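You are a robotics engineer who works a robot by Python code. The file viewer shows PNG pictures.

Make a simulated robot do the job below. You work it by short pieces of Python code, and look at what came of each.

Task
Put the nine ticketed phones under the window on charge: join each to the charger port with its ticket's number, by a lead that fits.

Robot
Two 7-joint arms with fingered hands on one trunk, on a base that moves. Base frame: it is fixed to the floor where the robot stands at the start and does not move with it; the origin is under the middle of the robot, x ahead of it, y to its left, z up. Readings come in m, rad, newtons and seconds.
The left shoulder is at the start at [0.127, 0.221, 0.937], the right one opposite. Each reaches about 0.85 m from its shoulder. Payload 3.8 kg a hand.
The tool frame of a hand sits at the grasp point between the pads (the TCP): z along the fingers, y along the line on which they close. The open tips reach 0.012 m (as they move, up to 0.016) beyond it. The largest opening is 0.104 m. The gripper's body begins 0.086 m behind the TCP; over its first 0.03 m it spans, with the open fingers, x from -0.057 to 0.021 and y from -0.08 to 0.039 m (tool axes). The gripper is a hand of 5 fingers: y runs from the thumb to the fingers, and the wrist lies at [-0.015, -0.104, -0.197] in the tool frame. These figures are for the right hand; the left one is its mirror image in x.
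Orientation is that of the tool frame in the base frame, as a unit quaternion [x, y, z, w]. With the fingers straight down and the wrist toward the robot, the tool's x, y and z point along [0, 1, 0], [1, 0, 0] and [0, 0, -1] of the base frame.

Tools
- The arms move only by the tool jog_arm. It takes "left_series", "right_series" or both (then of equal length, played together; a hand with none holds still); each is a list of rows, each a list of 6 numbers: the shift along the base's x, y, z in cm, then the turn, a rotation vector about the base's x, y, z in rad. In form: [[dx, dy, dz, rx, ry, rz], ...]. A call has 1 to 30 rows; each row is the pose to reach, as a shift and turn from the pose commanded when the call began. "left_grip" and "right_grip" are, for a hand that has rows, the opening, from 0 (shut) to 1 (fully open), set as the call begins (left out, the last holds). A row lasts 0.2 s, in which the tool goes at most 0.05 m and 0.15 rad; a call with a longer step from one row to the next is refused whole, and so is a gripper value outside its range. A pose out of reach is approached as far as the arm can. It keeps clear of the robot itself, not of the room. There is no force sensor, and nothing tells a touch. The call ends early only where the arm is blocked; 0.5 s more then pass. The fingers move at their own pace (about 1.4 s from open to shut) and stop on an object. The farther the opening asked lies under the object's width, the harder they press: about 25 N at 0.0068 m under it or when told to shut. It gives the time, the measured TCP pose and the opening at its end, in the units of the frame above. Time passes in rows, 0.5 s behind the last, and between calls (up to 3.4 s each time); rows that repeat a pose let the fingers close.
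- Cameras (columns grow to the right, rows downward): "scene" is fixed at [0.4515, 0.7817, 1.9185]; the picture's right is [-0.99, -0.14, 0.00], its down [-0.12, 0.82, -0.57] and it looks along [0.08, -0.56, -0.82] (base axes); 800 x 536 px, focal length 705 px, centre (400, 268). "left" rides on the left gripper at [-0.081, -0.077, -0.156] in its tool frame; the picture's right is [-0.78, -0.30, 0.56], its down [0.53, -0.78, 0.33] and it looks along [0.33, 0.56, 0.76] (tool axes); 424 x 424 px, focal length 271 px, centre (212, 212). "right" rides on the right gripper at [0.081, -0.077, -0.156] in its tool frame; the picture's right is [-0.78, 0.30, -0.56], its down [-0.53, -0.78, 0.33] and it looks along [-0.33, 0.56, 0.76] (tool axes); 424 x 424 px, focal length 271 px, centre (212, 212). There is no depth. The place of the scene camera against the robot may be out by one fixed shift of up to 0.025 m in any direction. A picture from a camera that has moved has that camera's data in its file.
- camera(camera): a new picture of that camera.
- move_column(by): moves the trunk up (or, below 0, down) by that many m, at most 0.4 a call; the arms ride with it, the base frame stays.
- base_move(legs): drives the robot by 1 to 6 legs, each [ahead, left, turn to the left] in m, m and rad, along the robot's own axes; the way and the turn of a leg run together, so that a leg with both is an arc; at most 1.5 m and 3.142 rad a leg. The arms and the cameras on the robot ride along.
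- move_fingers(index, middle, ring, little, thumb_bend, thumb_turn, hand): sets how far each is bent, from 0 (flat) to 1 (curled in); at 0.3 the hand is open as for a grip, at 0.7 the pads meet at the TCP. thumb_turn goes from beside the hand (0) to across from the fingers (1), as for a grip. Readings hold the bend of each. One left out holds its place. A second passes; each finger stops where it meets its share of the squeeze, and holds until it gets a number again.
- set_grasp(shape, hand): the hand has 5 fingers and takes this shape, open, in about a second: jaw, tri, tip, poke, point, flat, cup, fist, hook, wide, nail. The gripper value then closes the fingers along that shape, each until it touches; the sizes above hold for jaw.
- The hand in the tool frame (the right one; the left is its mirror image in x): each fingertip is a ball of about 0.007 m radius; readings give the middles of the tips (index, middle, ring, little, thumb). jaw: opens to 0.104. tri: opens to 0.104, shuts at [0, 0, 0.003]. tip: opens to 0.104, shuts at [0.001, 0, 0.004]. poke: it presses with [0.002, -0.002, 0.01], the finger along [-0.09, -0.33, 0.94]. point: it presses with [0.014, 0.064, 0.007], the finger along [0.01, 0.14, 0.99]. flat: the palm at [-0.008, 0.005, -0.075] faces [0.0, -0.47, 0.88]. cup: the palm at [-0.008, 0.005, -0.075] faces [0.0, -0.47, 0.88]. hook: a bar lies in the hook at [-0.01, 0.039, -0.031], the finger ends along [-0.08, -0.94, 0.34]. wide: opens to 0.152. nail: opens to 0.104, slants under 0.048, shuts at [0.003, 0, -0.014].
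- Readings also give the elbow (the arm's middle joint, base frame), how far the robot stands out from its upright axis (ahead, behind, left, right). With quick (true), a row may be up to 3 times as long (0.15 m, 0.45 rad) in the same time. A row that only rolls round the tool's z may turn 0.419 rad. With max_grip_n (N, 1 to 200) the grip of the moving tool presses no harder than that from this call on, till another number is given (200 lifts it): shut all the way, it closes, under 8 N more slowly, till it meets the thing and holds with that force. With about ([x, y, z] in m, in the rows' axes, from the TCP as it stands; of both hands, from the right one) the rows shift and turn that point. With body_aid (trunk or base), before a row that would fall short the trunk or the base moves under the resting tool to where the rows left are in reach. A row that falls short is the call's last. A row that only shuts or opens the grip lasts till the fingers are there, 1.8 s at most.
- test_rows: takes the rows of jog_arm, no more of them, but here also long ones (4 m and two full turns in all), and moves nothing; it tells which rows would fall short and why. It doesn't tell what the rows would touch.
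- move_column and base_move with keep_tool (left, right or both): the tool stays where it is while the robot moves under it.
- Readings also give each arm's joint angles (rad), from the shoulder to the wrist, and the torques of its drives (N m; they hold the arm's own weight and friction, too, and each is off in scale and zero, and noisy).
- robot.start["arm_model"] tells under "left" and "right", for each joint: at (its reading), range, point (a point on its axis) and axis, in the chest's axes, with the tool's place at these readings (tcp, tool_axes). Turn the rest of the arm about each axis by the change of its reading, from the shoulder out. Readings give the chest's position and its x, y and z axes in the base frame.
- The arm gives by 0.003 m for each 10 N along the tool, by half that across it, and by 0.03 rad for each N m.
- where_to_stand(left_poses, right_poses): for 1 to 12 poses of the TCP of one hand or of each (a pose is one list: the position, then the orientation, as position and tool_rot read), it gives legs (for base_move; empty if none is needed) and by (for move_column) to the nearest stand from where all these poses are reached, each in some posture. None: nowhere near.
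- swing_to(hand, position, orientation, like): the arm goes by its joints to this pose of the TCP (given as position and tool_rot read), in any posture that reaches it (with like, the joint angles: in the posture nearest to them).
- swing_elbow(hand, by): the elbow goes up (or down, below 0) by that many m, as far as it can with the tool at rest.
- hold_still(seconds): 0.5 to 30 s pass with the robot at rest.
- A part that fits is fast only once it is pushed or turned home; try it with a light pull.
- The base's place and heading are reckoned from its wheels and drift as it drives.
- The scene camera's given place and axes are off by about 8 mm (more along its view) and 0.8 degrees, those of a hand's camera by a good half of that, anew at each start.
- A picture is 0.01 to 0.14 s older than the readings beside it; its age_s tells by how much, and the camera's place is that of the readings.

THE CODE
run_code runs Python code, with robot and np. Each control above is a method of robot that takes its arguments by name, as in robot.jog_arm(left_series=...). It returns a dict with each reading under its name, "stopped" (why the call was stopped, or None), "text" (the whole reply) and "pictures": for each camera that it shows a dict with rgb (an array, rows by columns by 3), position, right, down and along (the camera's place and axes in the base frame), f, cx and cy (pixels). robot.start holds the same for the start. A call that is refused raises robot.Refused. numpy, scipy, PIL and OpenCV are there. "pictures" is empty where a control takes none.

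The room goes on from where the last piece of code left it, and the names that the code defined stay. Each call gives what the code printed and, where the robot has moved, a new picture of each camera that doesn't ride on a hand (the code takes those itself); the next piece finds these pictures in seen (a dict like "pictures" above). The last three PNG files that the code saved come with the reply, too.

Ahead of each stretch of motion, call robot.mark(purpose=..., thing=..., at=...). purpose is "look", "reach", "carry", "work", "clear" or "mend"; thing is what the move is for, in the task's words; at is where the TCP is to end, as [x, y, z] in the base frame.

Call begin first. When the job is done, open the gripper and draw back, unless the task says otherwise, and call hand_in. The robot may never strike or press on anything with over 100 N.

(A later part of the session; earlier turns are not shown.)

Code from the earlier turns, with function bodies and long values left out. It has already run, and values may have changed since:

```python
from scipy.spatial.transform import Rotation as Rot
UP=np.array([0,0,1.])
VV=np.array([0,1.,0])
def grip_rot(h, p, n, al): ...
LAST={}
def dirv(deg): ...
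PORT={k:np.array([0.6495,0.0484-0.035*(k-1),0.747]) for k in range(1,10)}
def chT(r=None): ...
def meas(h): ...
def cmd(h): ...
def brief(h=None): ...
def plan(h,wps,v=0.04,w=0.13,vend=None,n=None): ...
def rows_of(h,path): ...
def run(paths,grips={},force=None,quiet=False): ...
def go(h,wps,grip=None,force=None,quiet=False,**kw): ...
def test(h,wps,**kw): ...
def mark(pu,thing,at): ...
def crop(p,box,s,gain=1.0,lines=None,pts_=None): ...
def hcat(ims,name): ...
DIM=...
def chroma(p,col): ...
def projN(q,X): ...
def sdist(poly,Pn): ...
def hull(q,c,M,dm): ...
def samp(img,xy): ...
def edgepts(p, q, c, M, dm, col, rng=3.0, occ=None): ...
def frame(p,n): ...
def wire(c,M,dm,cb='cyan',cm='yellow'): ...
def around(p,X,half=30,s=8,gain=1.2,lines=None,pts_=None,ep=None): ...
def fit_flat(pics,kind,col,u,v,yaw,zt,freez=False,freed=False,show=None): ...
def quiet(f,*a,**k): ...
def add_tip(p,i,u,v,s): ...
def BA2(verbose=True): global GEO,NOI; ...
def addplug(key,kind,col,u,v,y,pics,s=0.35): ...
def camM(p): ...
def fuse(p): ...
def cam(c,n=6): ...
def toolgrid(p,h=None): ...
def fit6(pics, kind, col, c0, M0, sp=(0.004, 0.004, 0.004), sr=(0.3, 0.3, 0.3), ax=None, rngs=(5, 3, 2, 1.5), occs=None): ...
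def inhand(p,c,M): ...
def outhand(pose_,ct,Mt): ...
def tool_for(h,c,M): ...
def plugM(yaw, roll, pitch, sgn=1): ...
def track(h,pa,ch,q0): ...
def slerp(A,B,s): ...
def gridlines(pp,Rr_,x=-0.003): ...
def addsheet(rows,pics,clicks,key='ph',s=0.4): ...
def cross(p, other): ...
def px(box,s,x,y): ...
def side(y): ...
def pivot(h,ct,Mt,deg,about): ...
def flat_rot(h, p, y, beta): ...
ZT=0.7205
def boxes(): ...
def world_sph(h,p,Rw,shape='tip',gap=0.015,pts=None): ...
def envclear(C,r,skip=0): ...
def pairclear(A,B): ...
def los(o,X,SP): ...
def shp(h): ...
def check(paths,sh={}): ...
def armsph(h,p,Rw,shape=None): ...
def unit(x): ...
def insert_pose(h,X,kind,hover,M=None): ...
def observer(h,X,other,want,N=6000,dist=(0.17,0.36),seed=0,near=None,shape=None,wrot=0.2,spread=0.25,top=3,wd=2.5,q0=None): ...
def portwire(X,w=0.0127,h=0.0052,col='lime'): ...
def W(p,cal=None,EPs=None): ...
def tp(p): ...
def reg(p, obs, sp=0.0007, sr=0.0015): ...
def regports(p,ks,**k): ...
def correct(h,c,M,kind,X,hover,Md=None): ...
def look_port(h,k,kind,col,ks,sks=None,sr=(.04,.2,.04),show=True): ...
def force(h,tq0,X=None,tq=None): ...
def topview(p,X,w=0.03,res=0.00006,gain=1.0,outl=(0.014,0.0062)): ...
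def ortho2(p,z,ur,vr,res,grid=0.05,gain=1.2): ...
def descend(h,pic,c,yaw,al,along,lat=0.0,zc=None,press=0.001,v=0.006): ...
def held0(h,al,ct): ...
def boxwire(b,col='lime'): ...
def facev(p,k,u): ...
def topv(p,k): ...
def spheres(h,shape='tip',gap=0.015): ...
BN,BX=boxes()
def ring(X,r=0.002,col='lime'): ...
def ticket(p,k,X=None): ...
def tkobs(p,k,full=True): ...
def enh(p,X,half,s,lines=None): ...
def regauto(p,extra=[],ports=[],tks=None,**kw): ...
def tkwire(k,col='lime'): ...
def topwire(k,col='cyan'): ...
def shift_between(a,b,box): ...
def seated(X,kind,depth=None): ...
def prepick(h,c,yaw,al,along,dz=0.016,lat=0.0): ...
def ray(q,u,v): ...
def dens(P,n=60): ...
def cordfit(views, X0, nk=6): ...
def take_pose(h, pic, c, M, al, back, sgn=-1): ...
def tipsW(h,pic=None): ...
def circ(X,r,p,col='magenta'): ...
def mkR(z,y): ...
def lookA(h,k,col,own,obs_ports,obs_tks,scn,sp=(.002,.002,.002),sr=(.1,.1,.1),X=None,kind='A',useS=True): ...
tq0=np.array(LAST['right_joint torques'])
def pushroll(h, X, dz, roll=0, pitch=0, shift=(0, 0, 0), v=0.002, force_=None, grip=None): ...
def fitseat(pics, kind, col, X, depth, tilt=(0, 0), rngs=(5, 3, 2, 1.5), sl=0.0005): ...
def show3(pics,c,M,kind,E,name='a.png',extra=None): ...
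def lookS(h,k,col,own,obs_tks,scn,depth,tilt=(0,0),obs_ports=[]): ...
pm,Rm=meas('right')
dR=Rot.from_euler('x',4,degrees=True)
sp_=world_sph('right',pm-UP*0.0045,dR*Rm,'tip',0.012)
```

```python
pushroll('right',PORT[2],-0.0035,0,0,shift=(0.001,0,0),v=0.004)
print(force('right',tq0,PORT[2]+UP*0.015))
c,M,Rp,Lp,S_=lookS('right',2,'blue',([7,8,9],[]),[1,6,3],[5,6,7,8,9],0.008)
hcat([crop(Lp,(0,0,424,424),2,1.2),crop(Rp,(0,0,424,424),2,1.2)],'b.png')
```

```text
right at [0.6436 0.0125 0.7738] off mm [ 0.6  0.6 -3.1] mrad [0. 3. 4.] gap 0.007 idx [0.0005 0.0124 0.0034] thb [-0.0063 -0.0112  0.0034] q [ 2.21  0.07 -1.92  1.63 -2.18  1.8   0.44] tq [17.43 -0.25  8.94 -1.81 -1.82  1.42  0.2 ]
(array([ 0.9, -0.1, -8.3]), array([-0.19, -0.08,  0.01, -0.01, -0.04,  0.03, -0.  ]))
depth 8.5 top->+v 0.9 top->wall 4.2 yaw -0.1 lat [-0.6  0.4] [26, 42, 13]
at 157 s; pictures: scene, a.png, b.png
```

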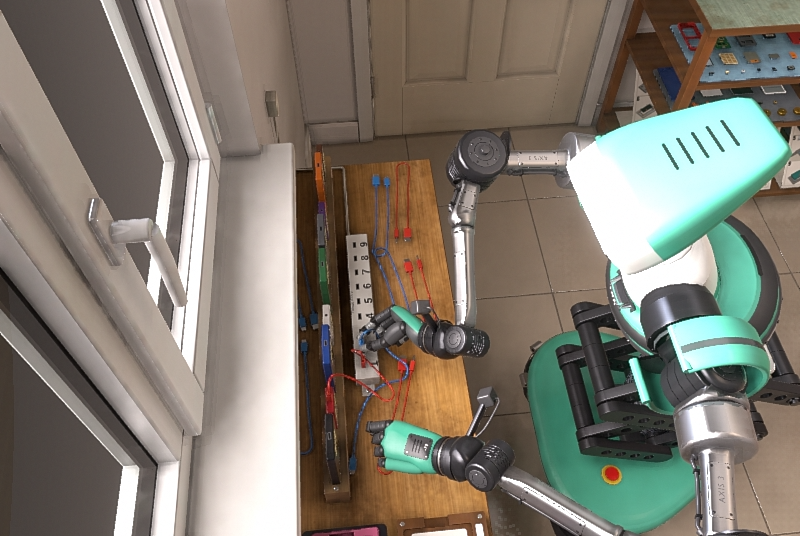

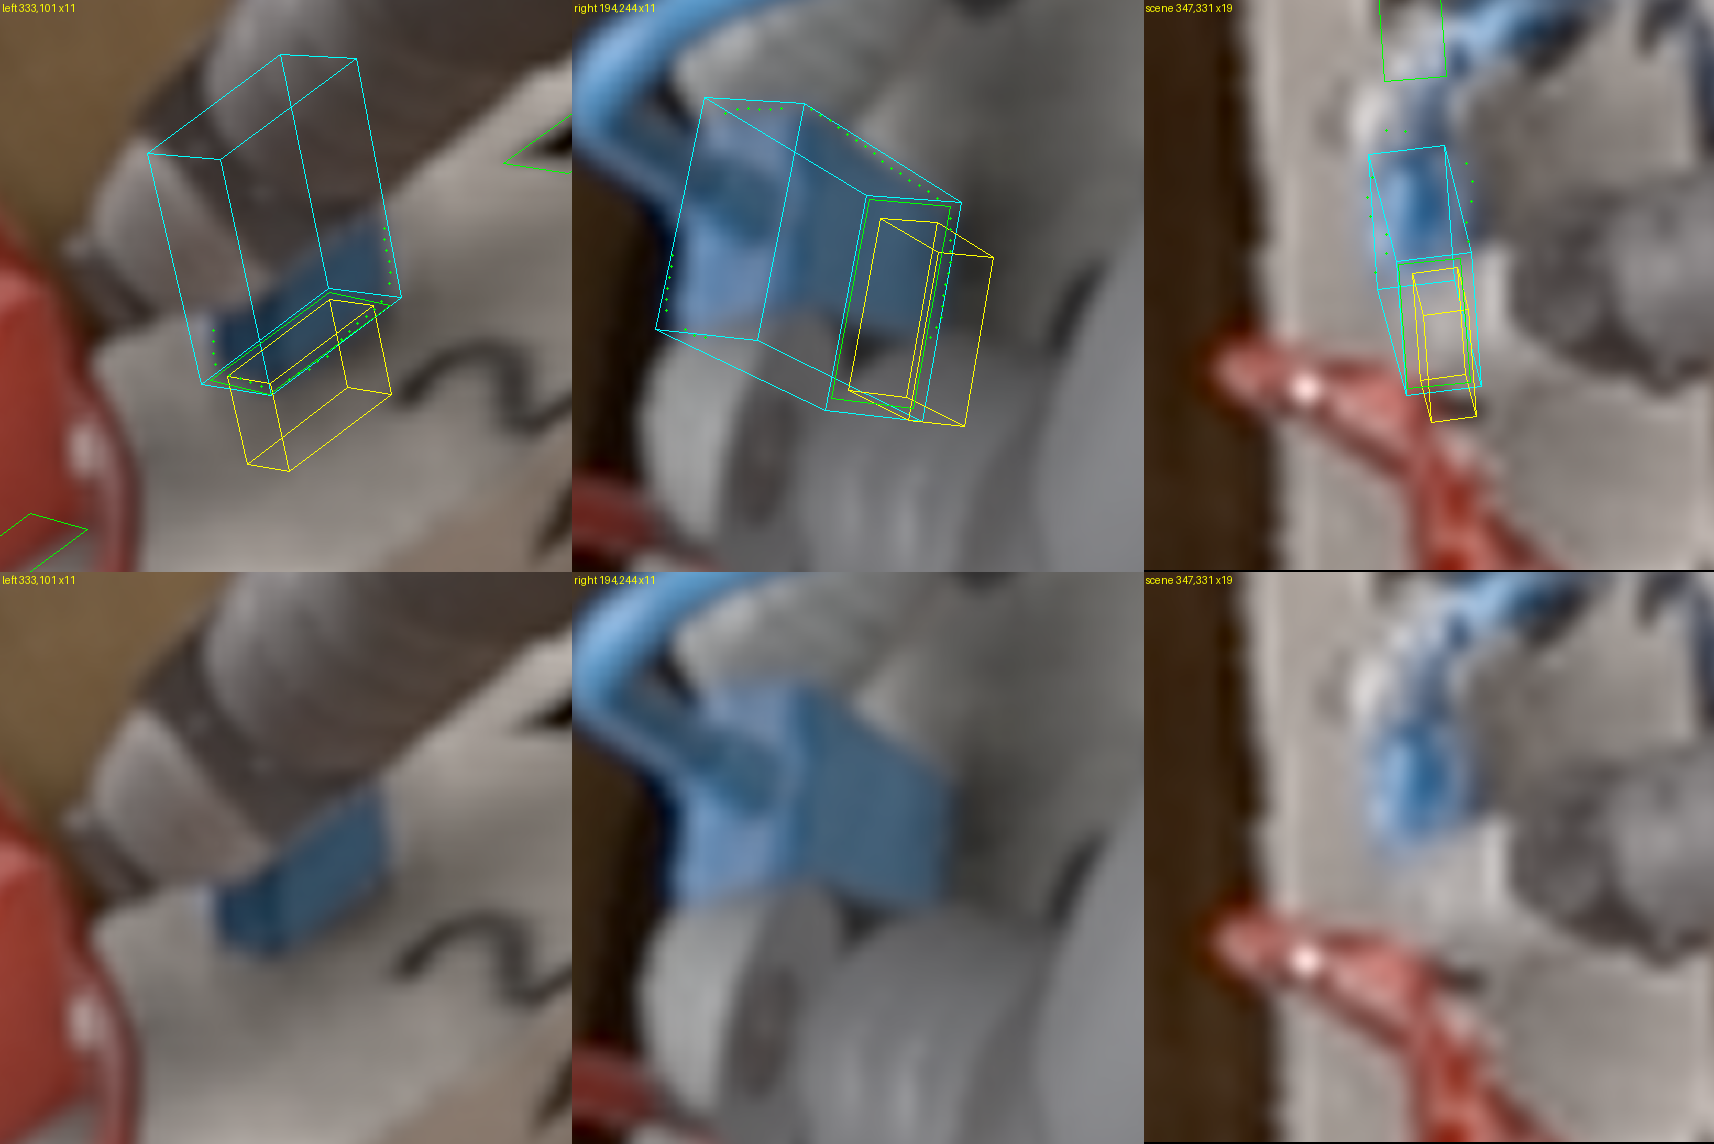

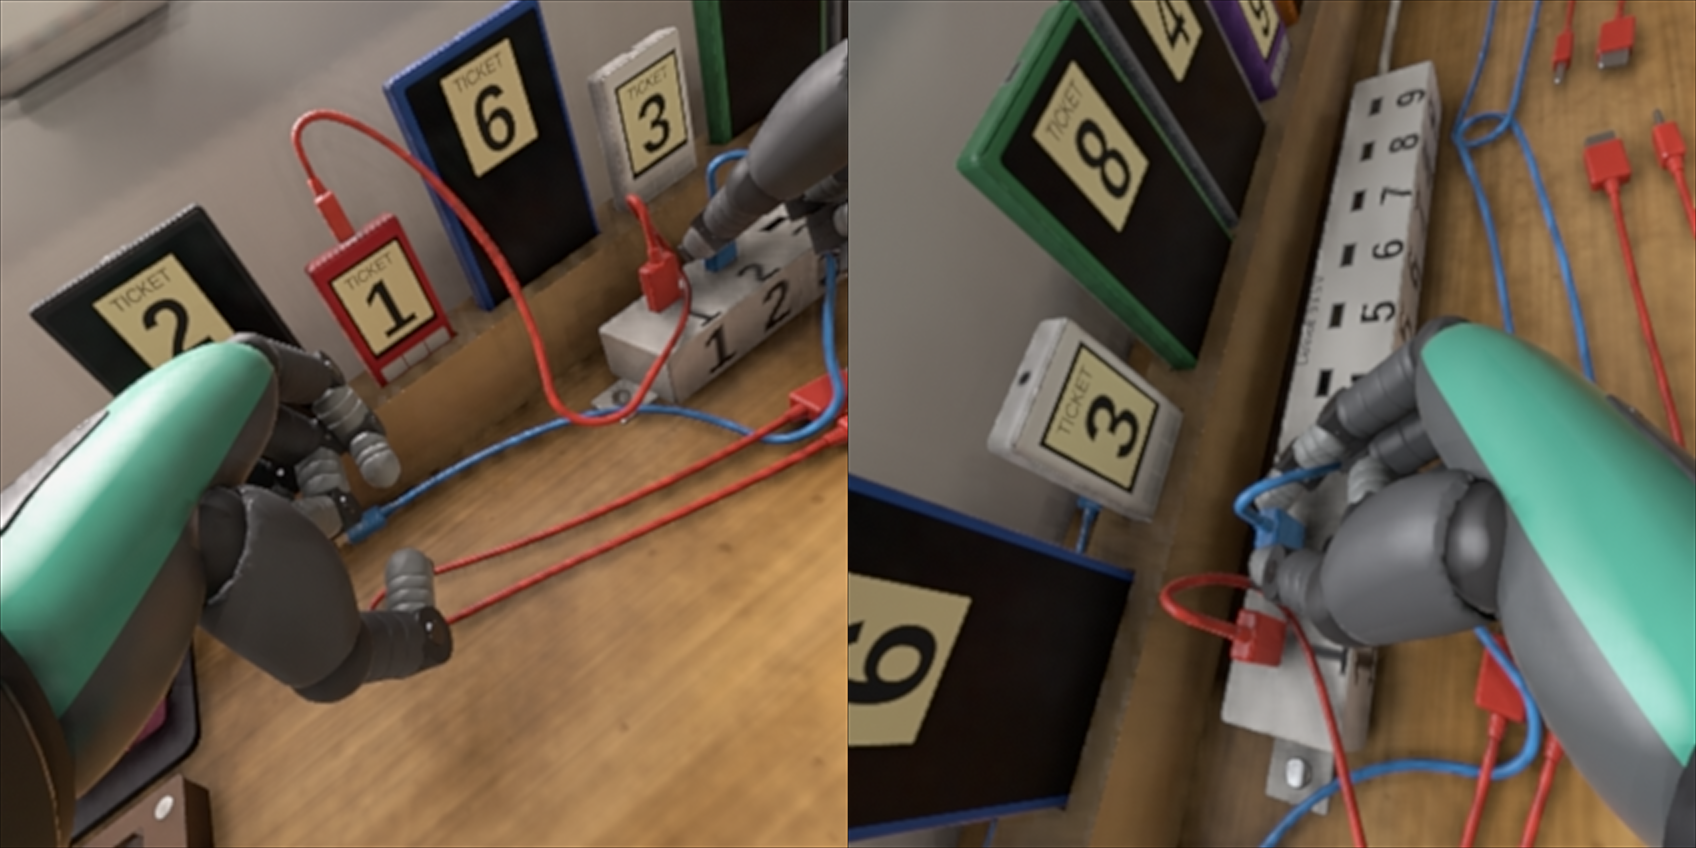

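```python
t,Rt=cmd('right');t0=t-UP*0.003
wp=[(t0+[-0.008,-0.002,0.018],Rt),(t0+[-0.04,-0.012,0.055],Rt),(np.array([0.55,-0.02,0.87]),slerp(Rt,grip_rot('right',VV*0+(-UP),-VV,30),0.4))]
mark('clear','blue lead, charger plug',wp[-1][0])
go('right',[(t0,Rt)],n=1,quiet=True)
pa=[(t0,Rt)]*2+plan('right',wp,v=0.03);check({'right':pa},{'right':('tip',0.024)})
run({'right':pa},{'right':0.23})
Lp=cam('left');Rp=cam('right');S_=cam('scene')
hcat([crop(Lp,(0,0,424,424),2,1.2),crop(Rp,(0,0,424,424),2,1.2)],'b.png')
X=np.array([0.675,0.225,ZT+0.003])
hcat([around(Lp,X,35,9,1.5),around(S_,X,22,14,1.4),around(Rp,X,22,14,1.4)],'a.png')
```

```text
right n 11 err 0.0000 margin 0.11 |j6| 1.52 body ((0.0067, 7, 'charger'), 0) fingers ((0.0104, 0, 'charger'), 0) q [ 2.52  0.62 -1.9   2.4  -2.36  1.52  0.14]
between (0.0406, 2)
right at [ 0.5497 -0.0197  0.8713] off mm [-0.3  0.3  1.3] mrad [1. 2. 2.] gap 0.0247 idx [0.0007 0.0184 0.004 ] thb [ 0.0004 -0.0203  0.0029] q [ 2.57  0.61 -1.96  2.4  -2.34  1.48  0.17] tq [10.27 -1.25  6.43 -1.44 -0.71  0.51 -0.03]
at 161 s; pictures: scene, b.png, a.png
```

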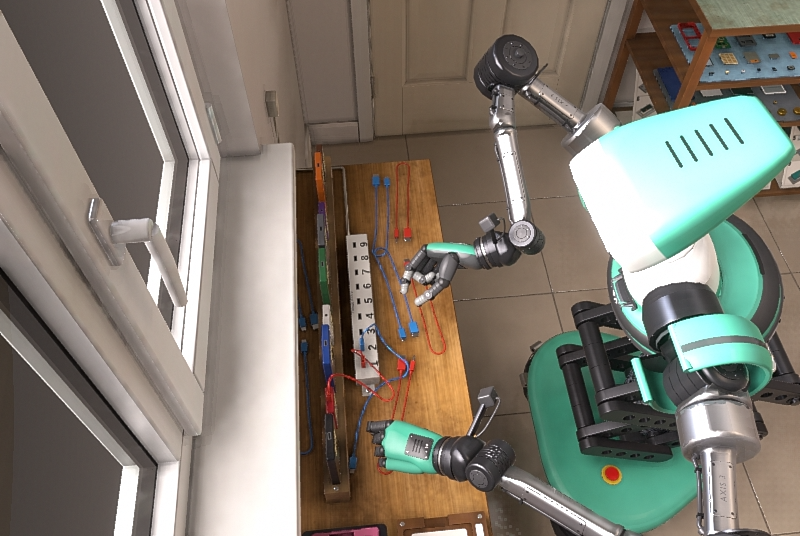

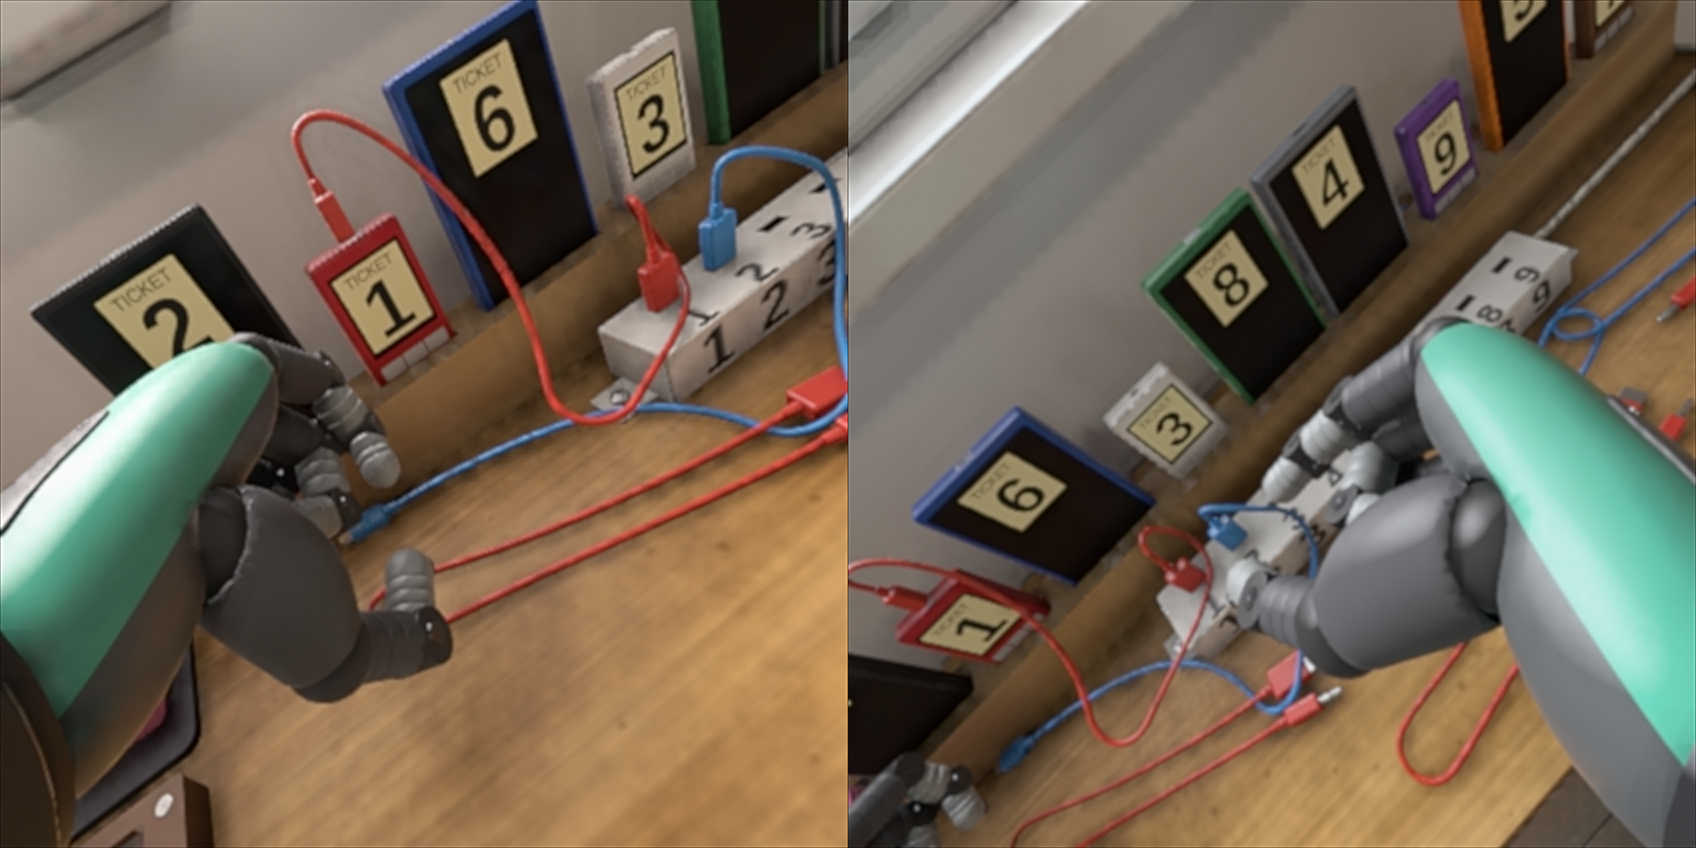

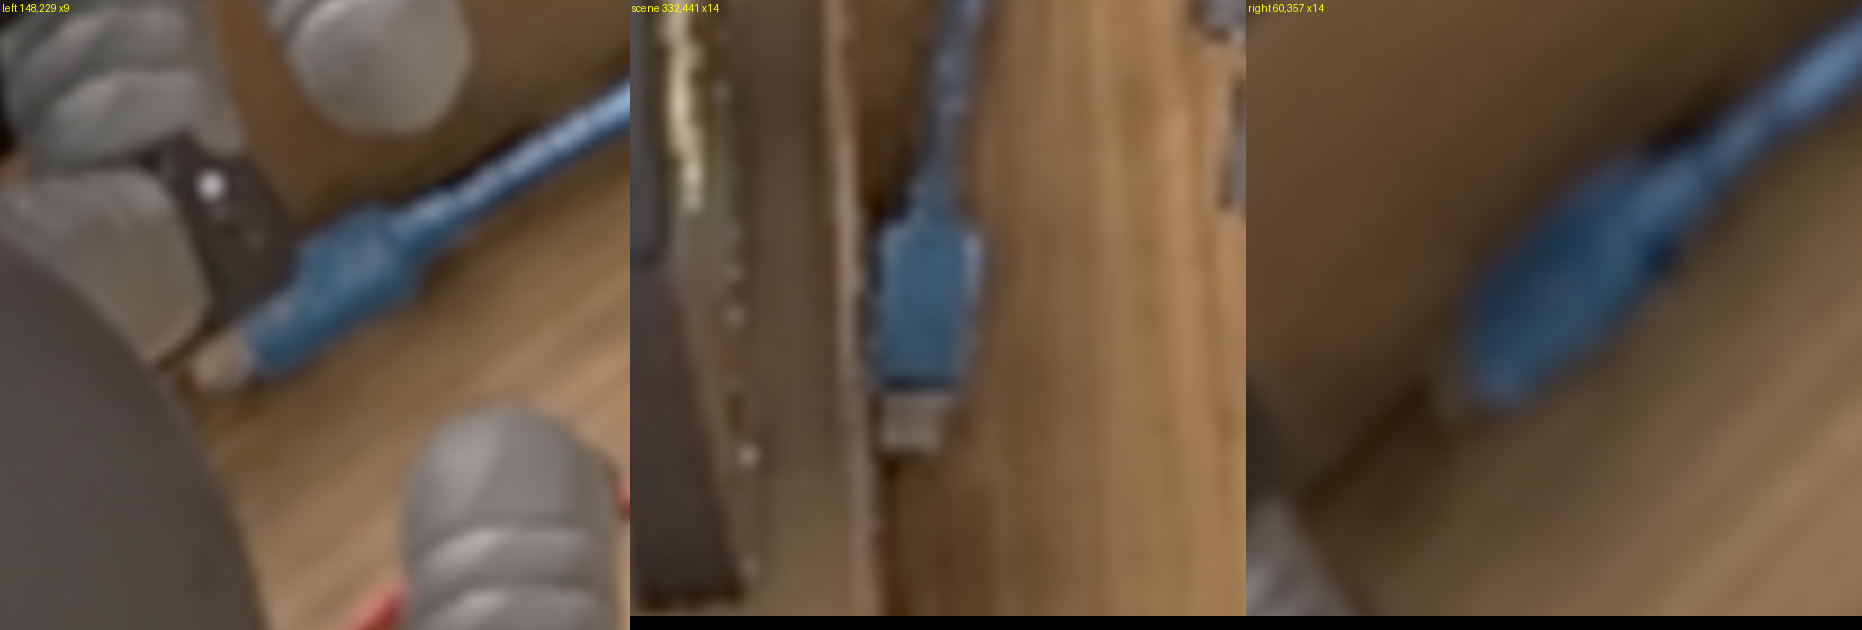

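```python
cC,yC,ims=fit_flat([S_,Rp,Lp],'C','blue',0.677,0.227,10,ZT)
ortho2(S_,ZT+0.003,(0.45,0.80),(-0.12,0.36),0.0003,0.02).save('a.png')
print(BN,BX)
```

```text
C blue c [0.6783 0.2226 0.7235] yaw 9.7 zt 0.7205 dims [0.02   0.0115 0.006 ] n [28, 38, 36] med 0.31
['table', 'charger', 'rack', 'wall', 'sill', 'other', 'ph2', 'ph1', 'ph6', 'ph3', 'ph8', 'ph4', 'ph9', 'ph5', 'ph7'] [[ 0.455   0.797  -0.49    0.95    0.68    0.7205]
 [ 0.619   0.665  -0.26    0.077   0.7     0.75  ]
 [ 0.686   0.726  -0.465   0.288   0.7     0.772 ]
 [ 0.8     1.     -2.      2.      0.      2.    ]
 [ 0.745   0.9    -0.308   2.      0.95    0.985 ]
 [ 0.465   0.77    0.328   0.9     0.7     0.745 ]
 [ 0.6983  0.7123  0.1985  0.2735  0.7     0.8845]
 [ 0.698   0.712   0.1309  0.1769  0.7     0.8405]
 [ 0.6987  0.7127  0.0342  0.1092  0.7     0.8842]
 [ 0.6988  0.7128 -0.0333  0.0127  0.7     0.8403]
 [ 0.6986  0.7126 -0.1298 -0.0548  0.7     0.8844]
 [ 0.6989  0.7129 -0.2115 -0.1365  0.7     0.884 ]
 [ 0.6987  0.7127 -0.2786 -0.2326  0.7     0.8407]
 [ 0.699   0.713  -0.3753 -0.3003  0.7     0.8848]
 [ 0.699   0.713  -0.4424 -0.3964  0.7     0.8408]]
at 161 s; pictures: a.png
```

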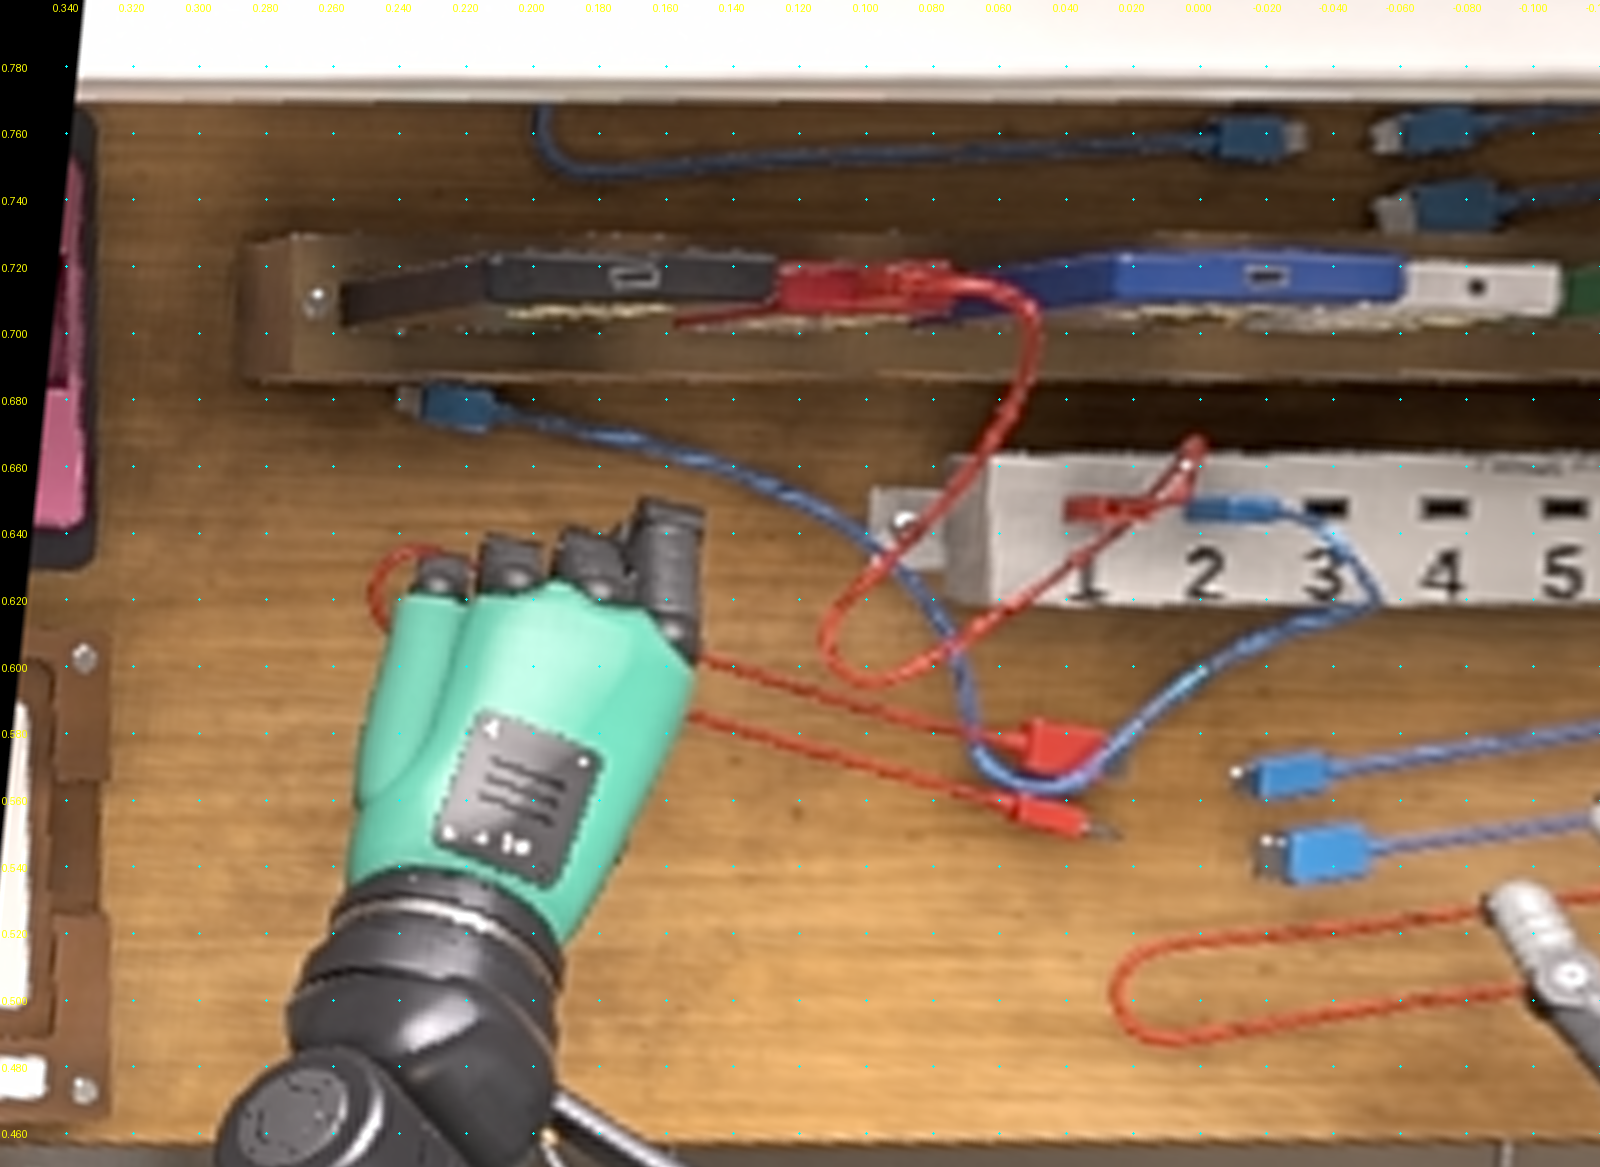

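```python
G=grip_rot('left',dirv(5),UP,16)
G=Rot.from_euler('y',-1.0,degrees=True)*G
IDX=np.array([-0.001,0.059,0.003])
tipT=np.array([0.672,0.2215,ZT+0.006+0.007+0.016])
t=tipT-G.apply(IDX);print(t,G.apply([0,1,0]))
pa=plan('left',[(t+[-0.006,0,0.008],slerp(cmd('left')[1],G,0.8)),(t,G)],v=0.02,w=0.08);check({'left':pa},{'left':('nail',0.104)})
mark('reach','blue lead, phone plug',t)
run({'left':pa},{'left':1.0})
Lp=cam('left');S_=cam('scene');Rp=cam('right')
i_,t_=tipsW('left',Lp);print(i_,t_)
hcat([around(p,cC,hf,s,1.5,wire(cC,frame(dirv(yC),UP),DIM['C'])+circ(i_,.007,p)) for p,hf,s in [(Lp,45,7),(Rp,22,14),(S_,22,14)]],'a.png')
```

```text
[0.6132 0.2268 0.7516] [ 0.996  -0.0872  0.0174]
left n 10 err 0.0000 margin 0.38 |j6| 0.50 body ((0.0441, 6, 'rack'), 9) fingers ((-0.0043, 1, 'rack'), 9) q [ 2.06  1.03 -1.65  2.03 -2.24  1.35 -2.22]
between (0.0831, 9)
left at [0.6125 0.2272 0.7516] off mm [-0.7  0.4 -0. ] mrad [-3.  3.  1.] gap 0.104 idx [0.0007 0.0595 0.0023] thb [-0.0002 -0.0592  0.0019] q [ 2.41  0.99 -2.02  2.04 -2.13  1.22 -2.13] tq [11.67 -2.41  8.82 -2.35 -0.98 -0.07  0.01]
[0.6729 0.2228 0.7507] [0.5546 0.232  0.7489]
at 163 s; pictures: scene, a.png
```

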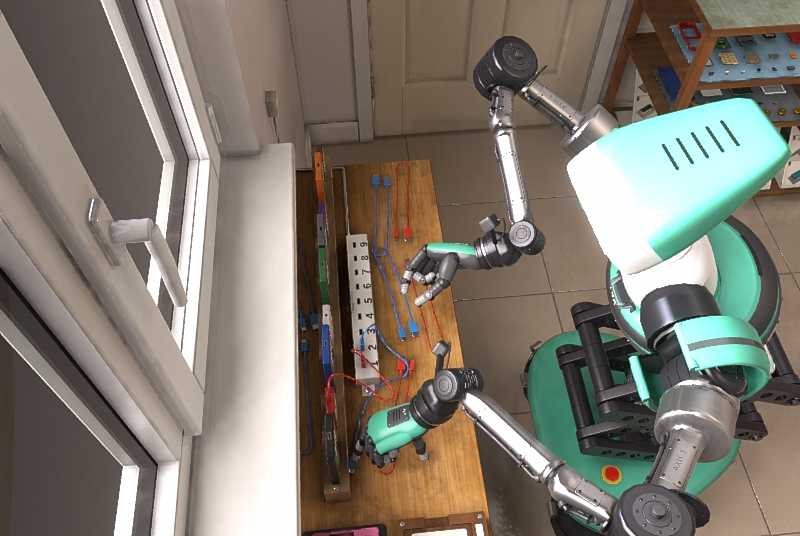

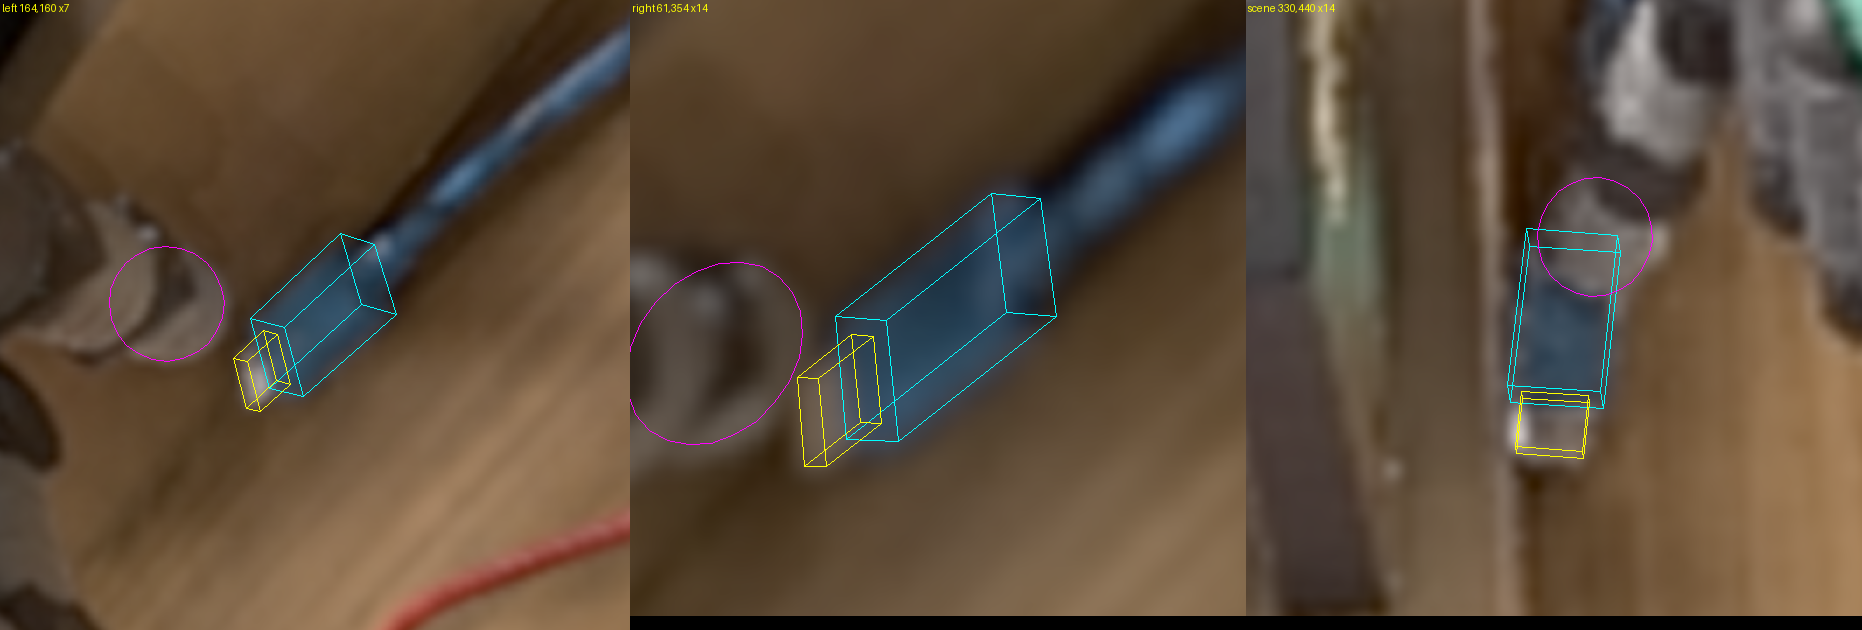

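```python
t,G=cmd('left');tq0=np.array(LAST['left_joint torques'])
t1=t+[0.0052,0.001,-0.0178]
mark('work','blue lead, phone plug: slide it out from the rack',t1+[-0.046,0.05,0])
go('left',[(t+[0.0052,0.001,-0.008],G),(t1,G)],v=0.006)
i_,t_=tipsW('left');print(force('left',tq0,i_),i_,t_)
Lp=cam('left');S_=cam('scene');Rp=cam('right')
hcat([around(p,cC,hf,s,1.5,wire(cC,frame(dirv(yC),UP),DIM['C'])+circ(i_,.007,p)) for p,hf,s in [(Lp,45,7),(Rp,22,14),(S_,22,14)]],'a.png')
```

```text
left at [0.6181 0.2286 0.7338] off mm [-0.2  0.8 -0. ] mrad [-6.  0.  1.] gap 0.104 idx [0.0007 0.0595 0.0023] thb [-0.0002 -0.0592  0.0019] q [ 2.37  0.98 -2.04  2.03 -2.18  1.19 -2.11] tq [11.51 -1.16  8.14 -1.25 -0.84 -0.08  0.04]
(array([ 2.2, -0.1, -0.1]), array([ 0.22,  1.21, -0.35,  0.52, -0.19, -0.18,  0.05])) [0.6776 0.2248 0.7328] [0.5592 0.234  0.7309]
at 164 s; pictures: scene, a.png
```

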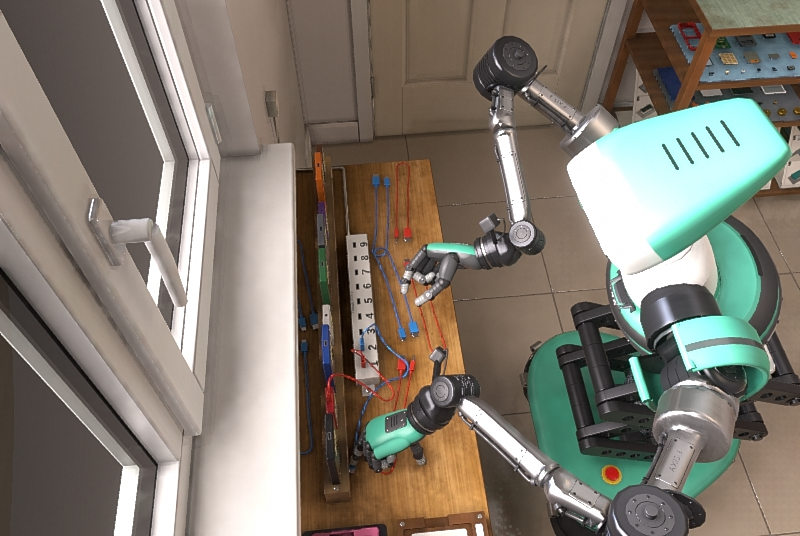

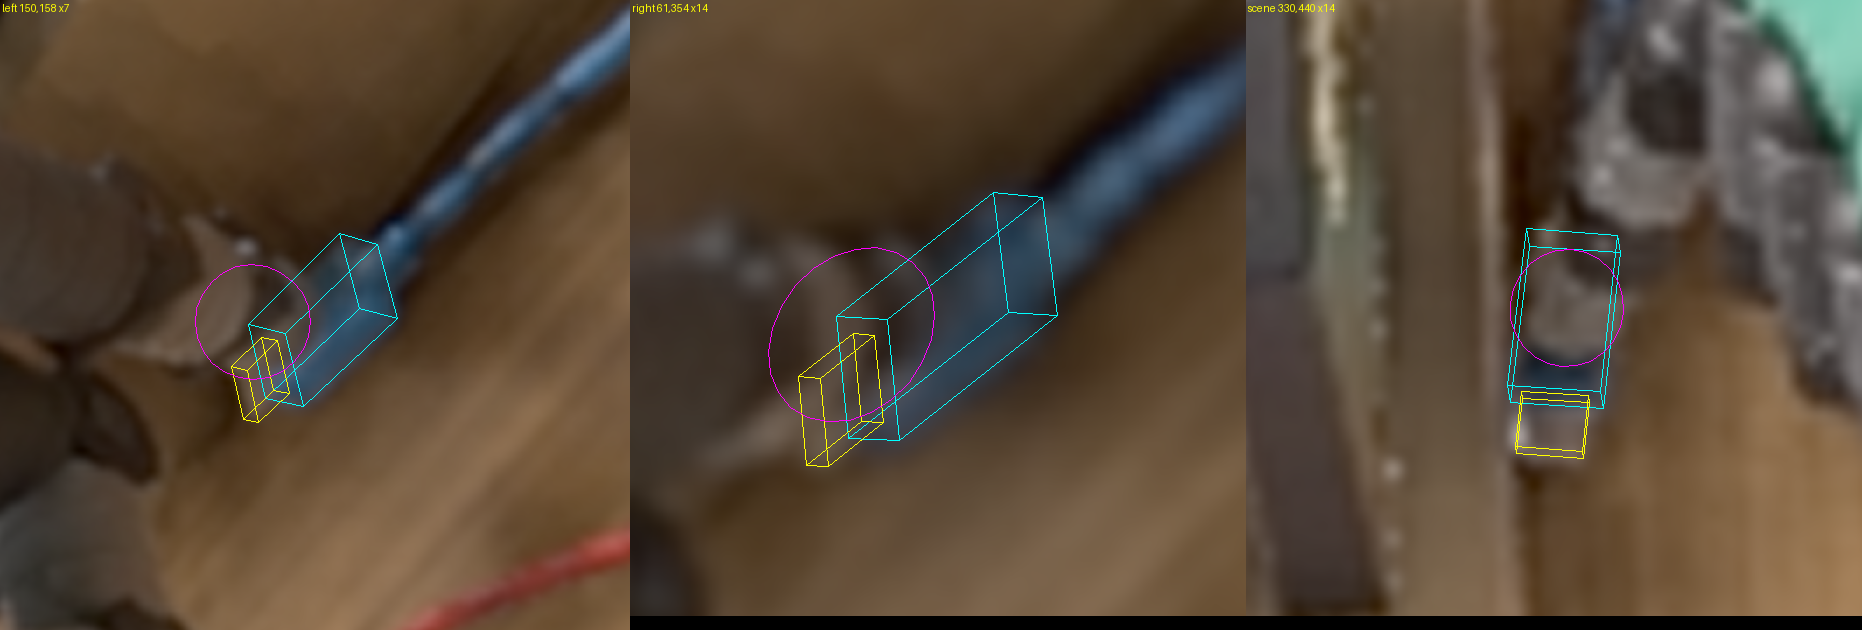

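```python
t,G=cmd('left');t1=t-UP*0.0016
go('left',[(t1,G),(t1+[-0.014,0.012,0],G)],v=0.005)
i_,t_=tipsW('left');print(force('left',tq0,i_),i_,t_)
Lp=cam('left');S_=cam('scene');Rp=cam('right')
hcat([around(p,cC+[-0.007,0.006,0],hf,s,1.5,wire(cC,frame(dirv(yC),UP),DIM['C'])+circ(i_,.007,p)) for p,hf,s in [(Lp,45,7),(Rp,22,14),(S_,22,14)]],'a.png')
```

```text
left at [0.6044 0.2385 0.7329] off mm [ 0.1 -1.3  0.7] mrad [-5. -4.  0.] gap 0.104 idx [0.0007 0.0595 0.0023] thb [-0.0002 -0.0592  0.0019] q [ 2.38  1.04 -2.04  2.08 -2.2   1.2  -2.11] tq [10.86 -1.38  7.02 -1.32 -0.5   0.22 -0.01]
(array([ 2.8, -0.7,  1.5]), array([ 0.56,  0.7 , -0.48,  0.38, -0.16, -0.13,  0.03])) [0.6639 0.2346 0.7322] [0.5456 0.2439 0.7297]
at 166 s; pictures: scene, a.png
```

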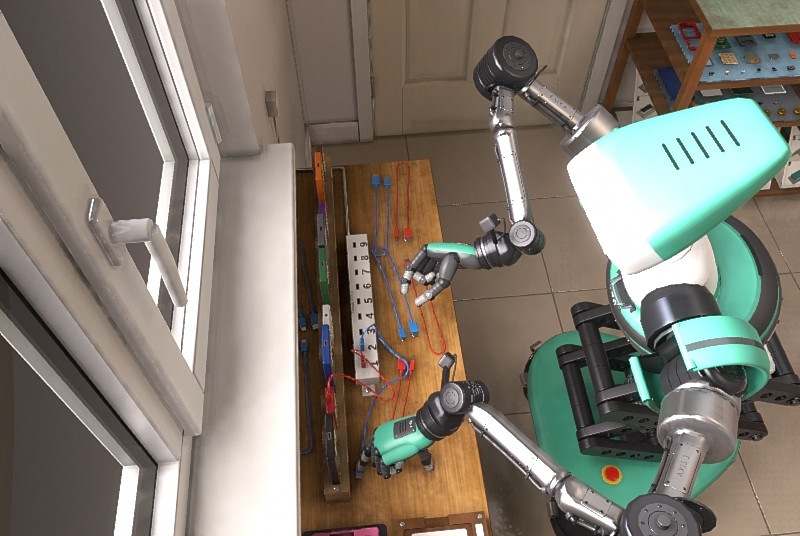

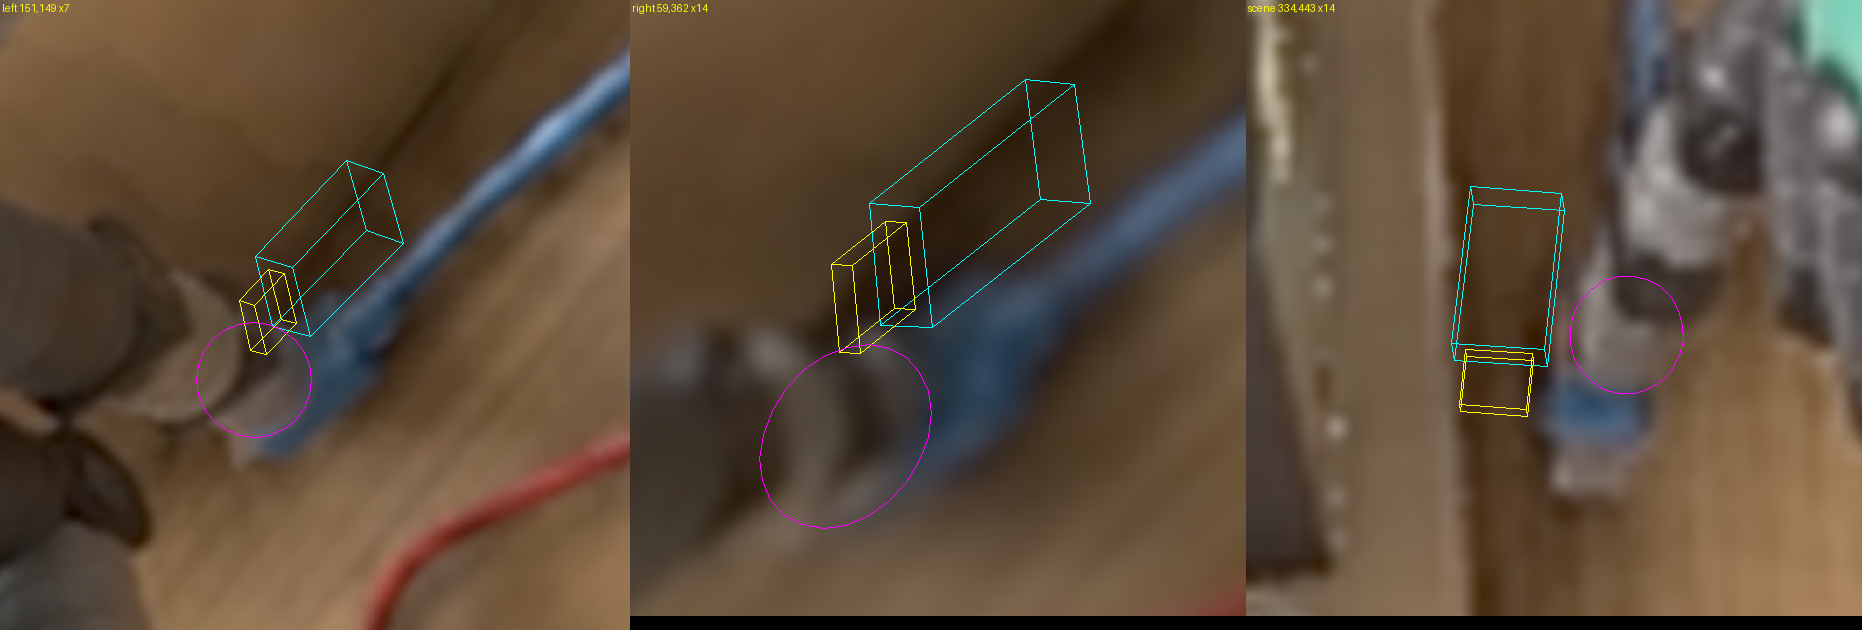

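```python
t,G=cmd('left')
d=np.array([-0.030,0.043,0])
go('left',[(t+[-0.011,0.026,0],G),(t+d,G)],v=0.01,quiet=True)
cg=np.array([0.634,0.2775,ZT+0.003])
tp_,Gp=prepick('left',cg,3,18,-0.002)
mark('reach','blue lead, phone plug',tp_)
t,G=cmd('left')
pa=plan('left',[(t+[0.002,0,0.012],G),(t+[0.03,0.001,0.016],slerp(G,Gp,0.6)),(tp_,Gp)],v=0.015)
go('left',[(t+[0.001,0,0.008],G)],n=1,quiet=True)
pa=plan('left',[(t+[0.025,0.001,0.014],slerp(G,Gp,0.5)),(tp_,Gp)],v=0.012)
run({'left':pa},{'left':0.22})
Lp=cam('left');S_=cam('scene')
cC,yC,ims=fit_flat([Lp],'C','blue',cg[0],cg[1],3,ZT)
hcat([around(Lp,cC,60,6,1.4,wire(cC,frame(dirv(yC),UP),DIM['C'])),around(S_,cC,36,10,1.3)],'a.png')
```

```text
left at [0.6329 0.2816 0.7394] off mm [-2.3 -1.1  7.8] mrad [ -6. -26.  -7.] gap 0.0247 idx [-0.0026  0.018  -0.0142] thb [-0.0021 -0.0231 -0.0143] q [ 2.38  1.07 -2.05  1.96 -2.18  1.15 -2.22] tq [ 9.35 -2.62  6.43 -3.27 -0.98 -0.79  0.03]
Traceback (most recent call last):
  File "code132", line 13, in <module>
    cC,yC,ims=fit_flat([Lp],'C','blue',cg[0],cg[1],3,ZT)
              ~~~~~~~~^^^^^^^^^^^^^^^^^^^^^^^^^^^^^^^^^^
  File "code18", line 66, in fit_flat
    s=least_squares(f,x[free],x_scale=np.array([.001,.001,.05,.001,.001,.001,.001])[free],loss='cauchy',f_scale=max(0.3,rng/4),diff_step=1e-4);x[free]=s.x
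  File "code18", line 65, in f
    return np.concatenate(r)
           ~~~~~~~~~~~~~~^^^
ValueError: need at least one array to concatenate
at 170 s; pictures: scene
```

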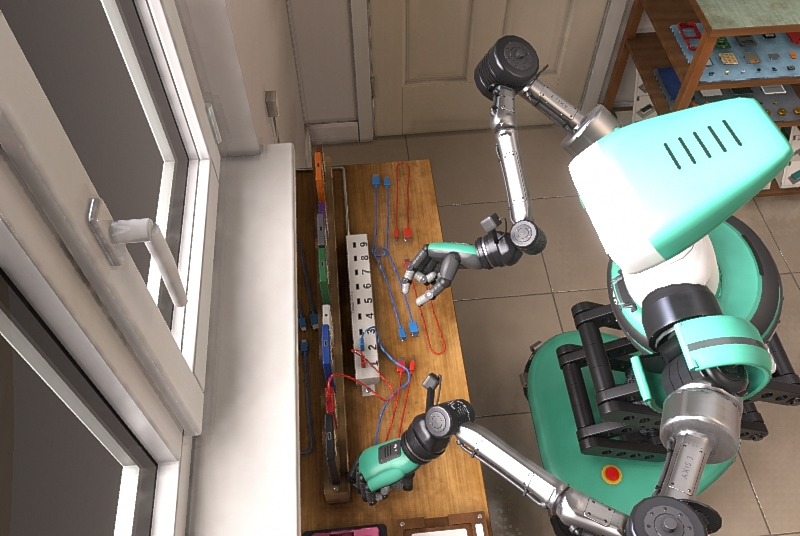

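```python
Rp=cam('right')
hcat([crop(Lp,(0,0,424,424),2,1.3),crop(S_,(320,430,430,536),8,1.3)],'a.png')
hcat([crop(Rp,(0,324,130,424),8,1.3)],'b.png')
print(LAST['left_fingertips'],LAST['left_bend']);print(force('left',tq0))
```

```text
[[-0.0026, 0.018, -0.0142], [0.0088, -0.0042, -0.0483], [0.0254, -0.0078, -0.0553], [0.0358, -0.0077, -0.0622], [-0.0021, -0.0231, -0.0143]] [0.72, 0.93, 0.95, 0.96, 0.5, 1.0]
(array([-6.9,  0.3,  8.4]), array([ 0.55,  0.11, -0.25, -0.03,  0.07, -0.12, -0.08]))
at 170 s; pictures: a.png, b.png
```

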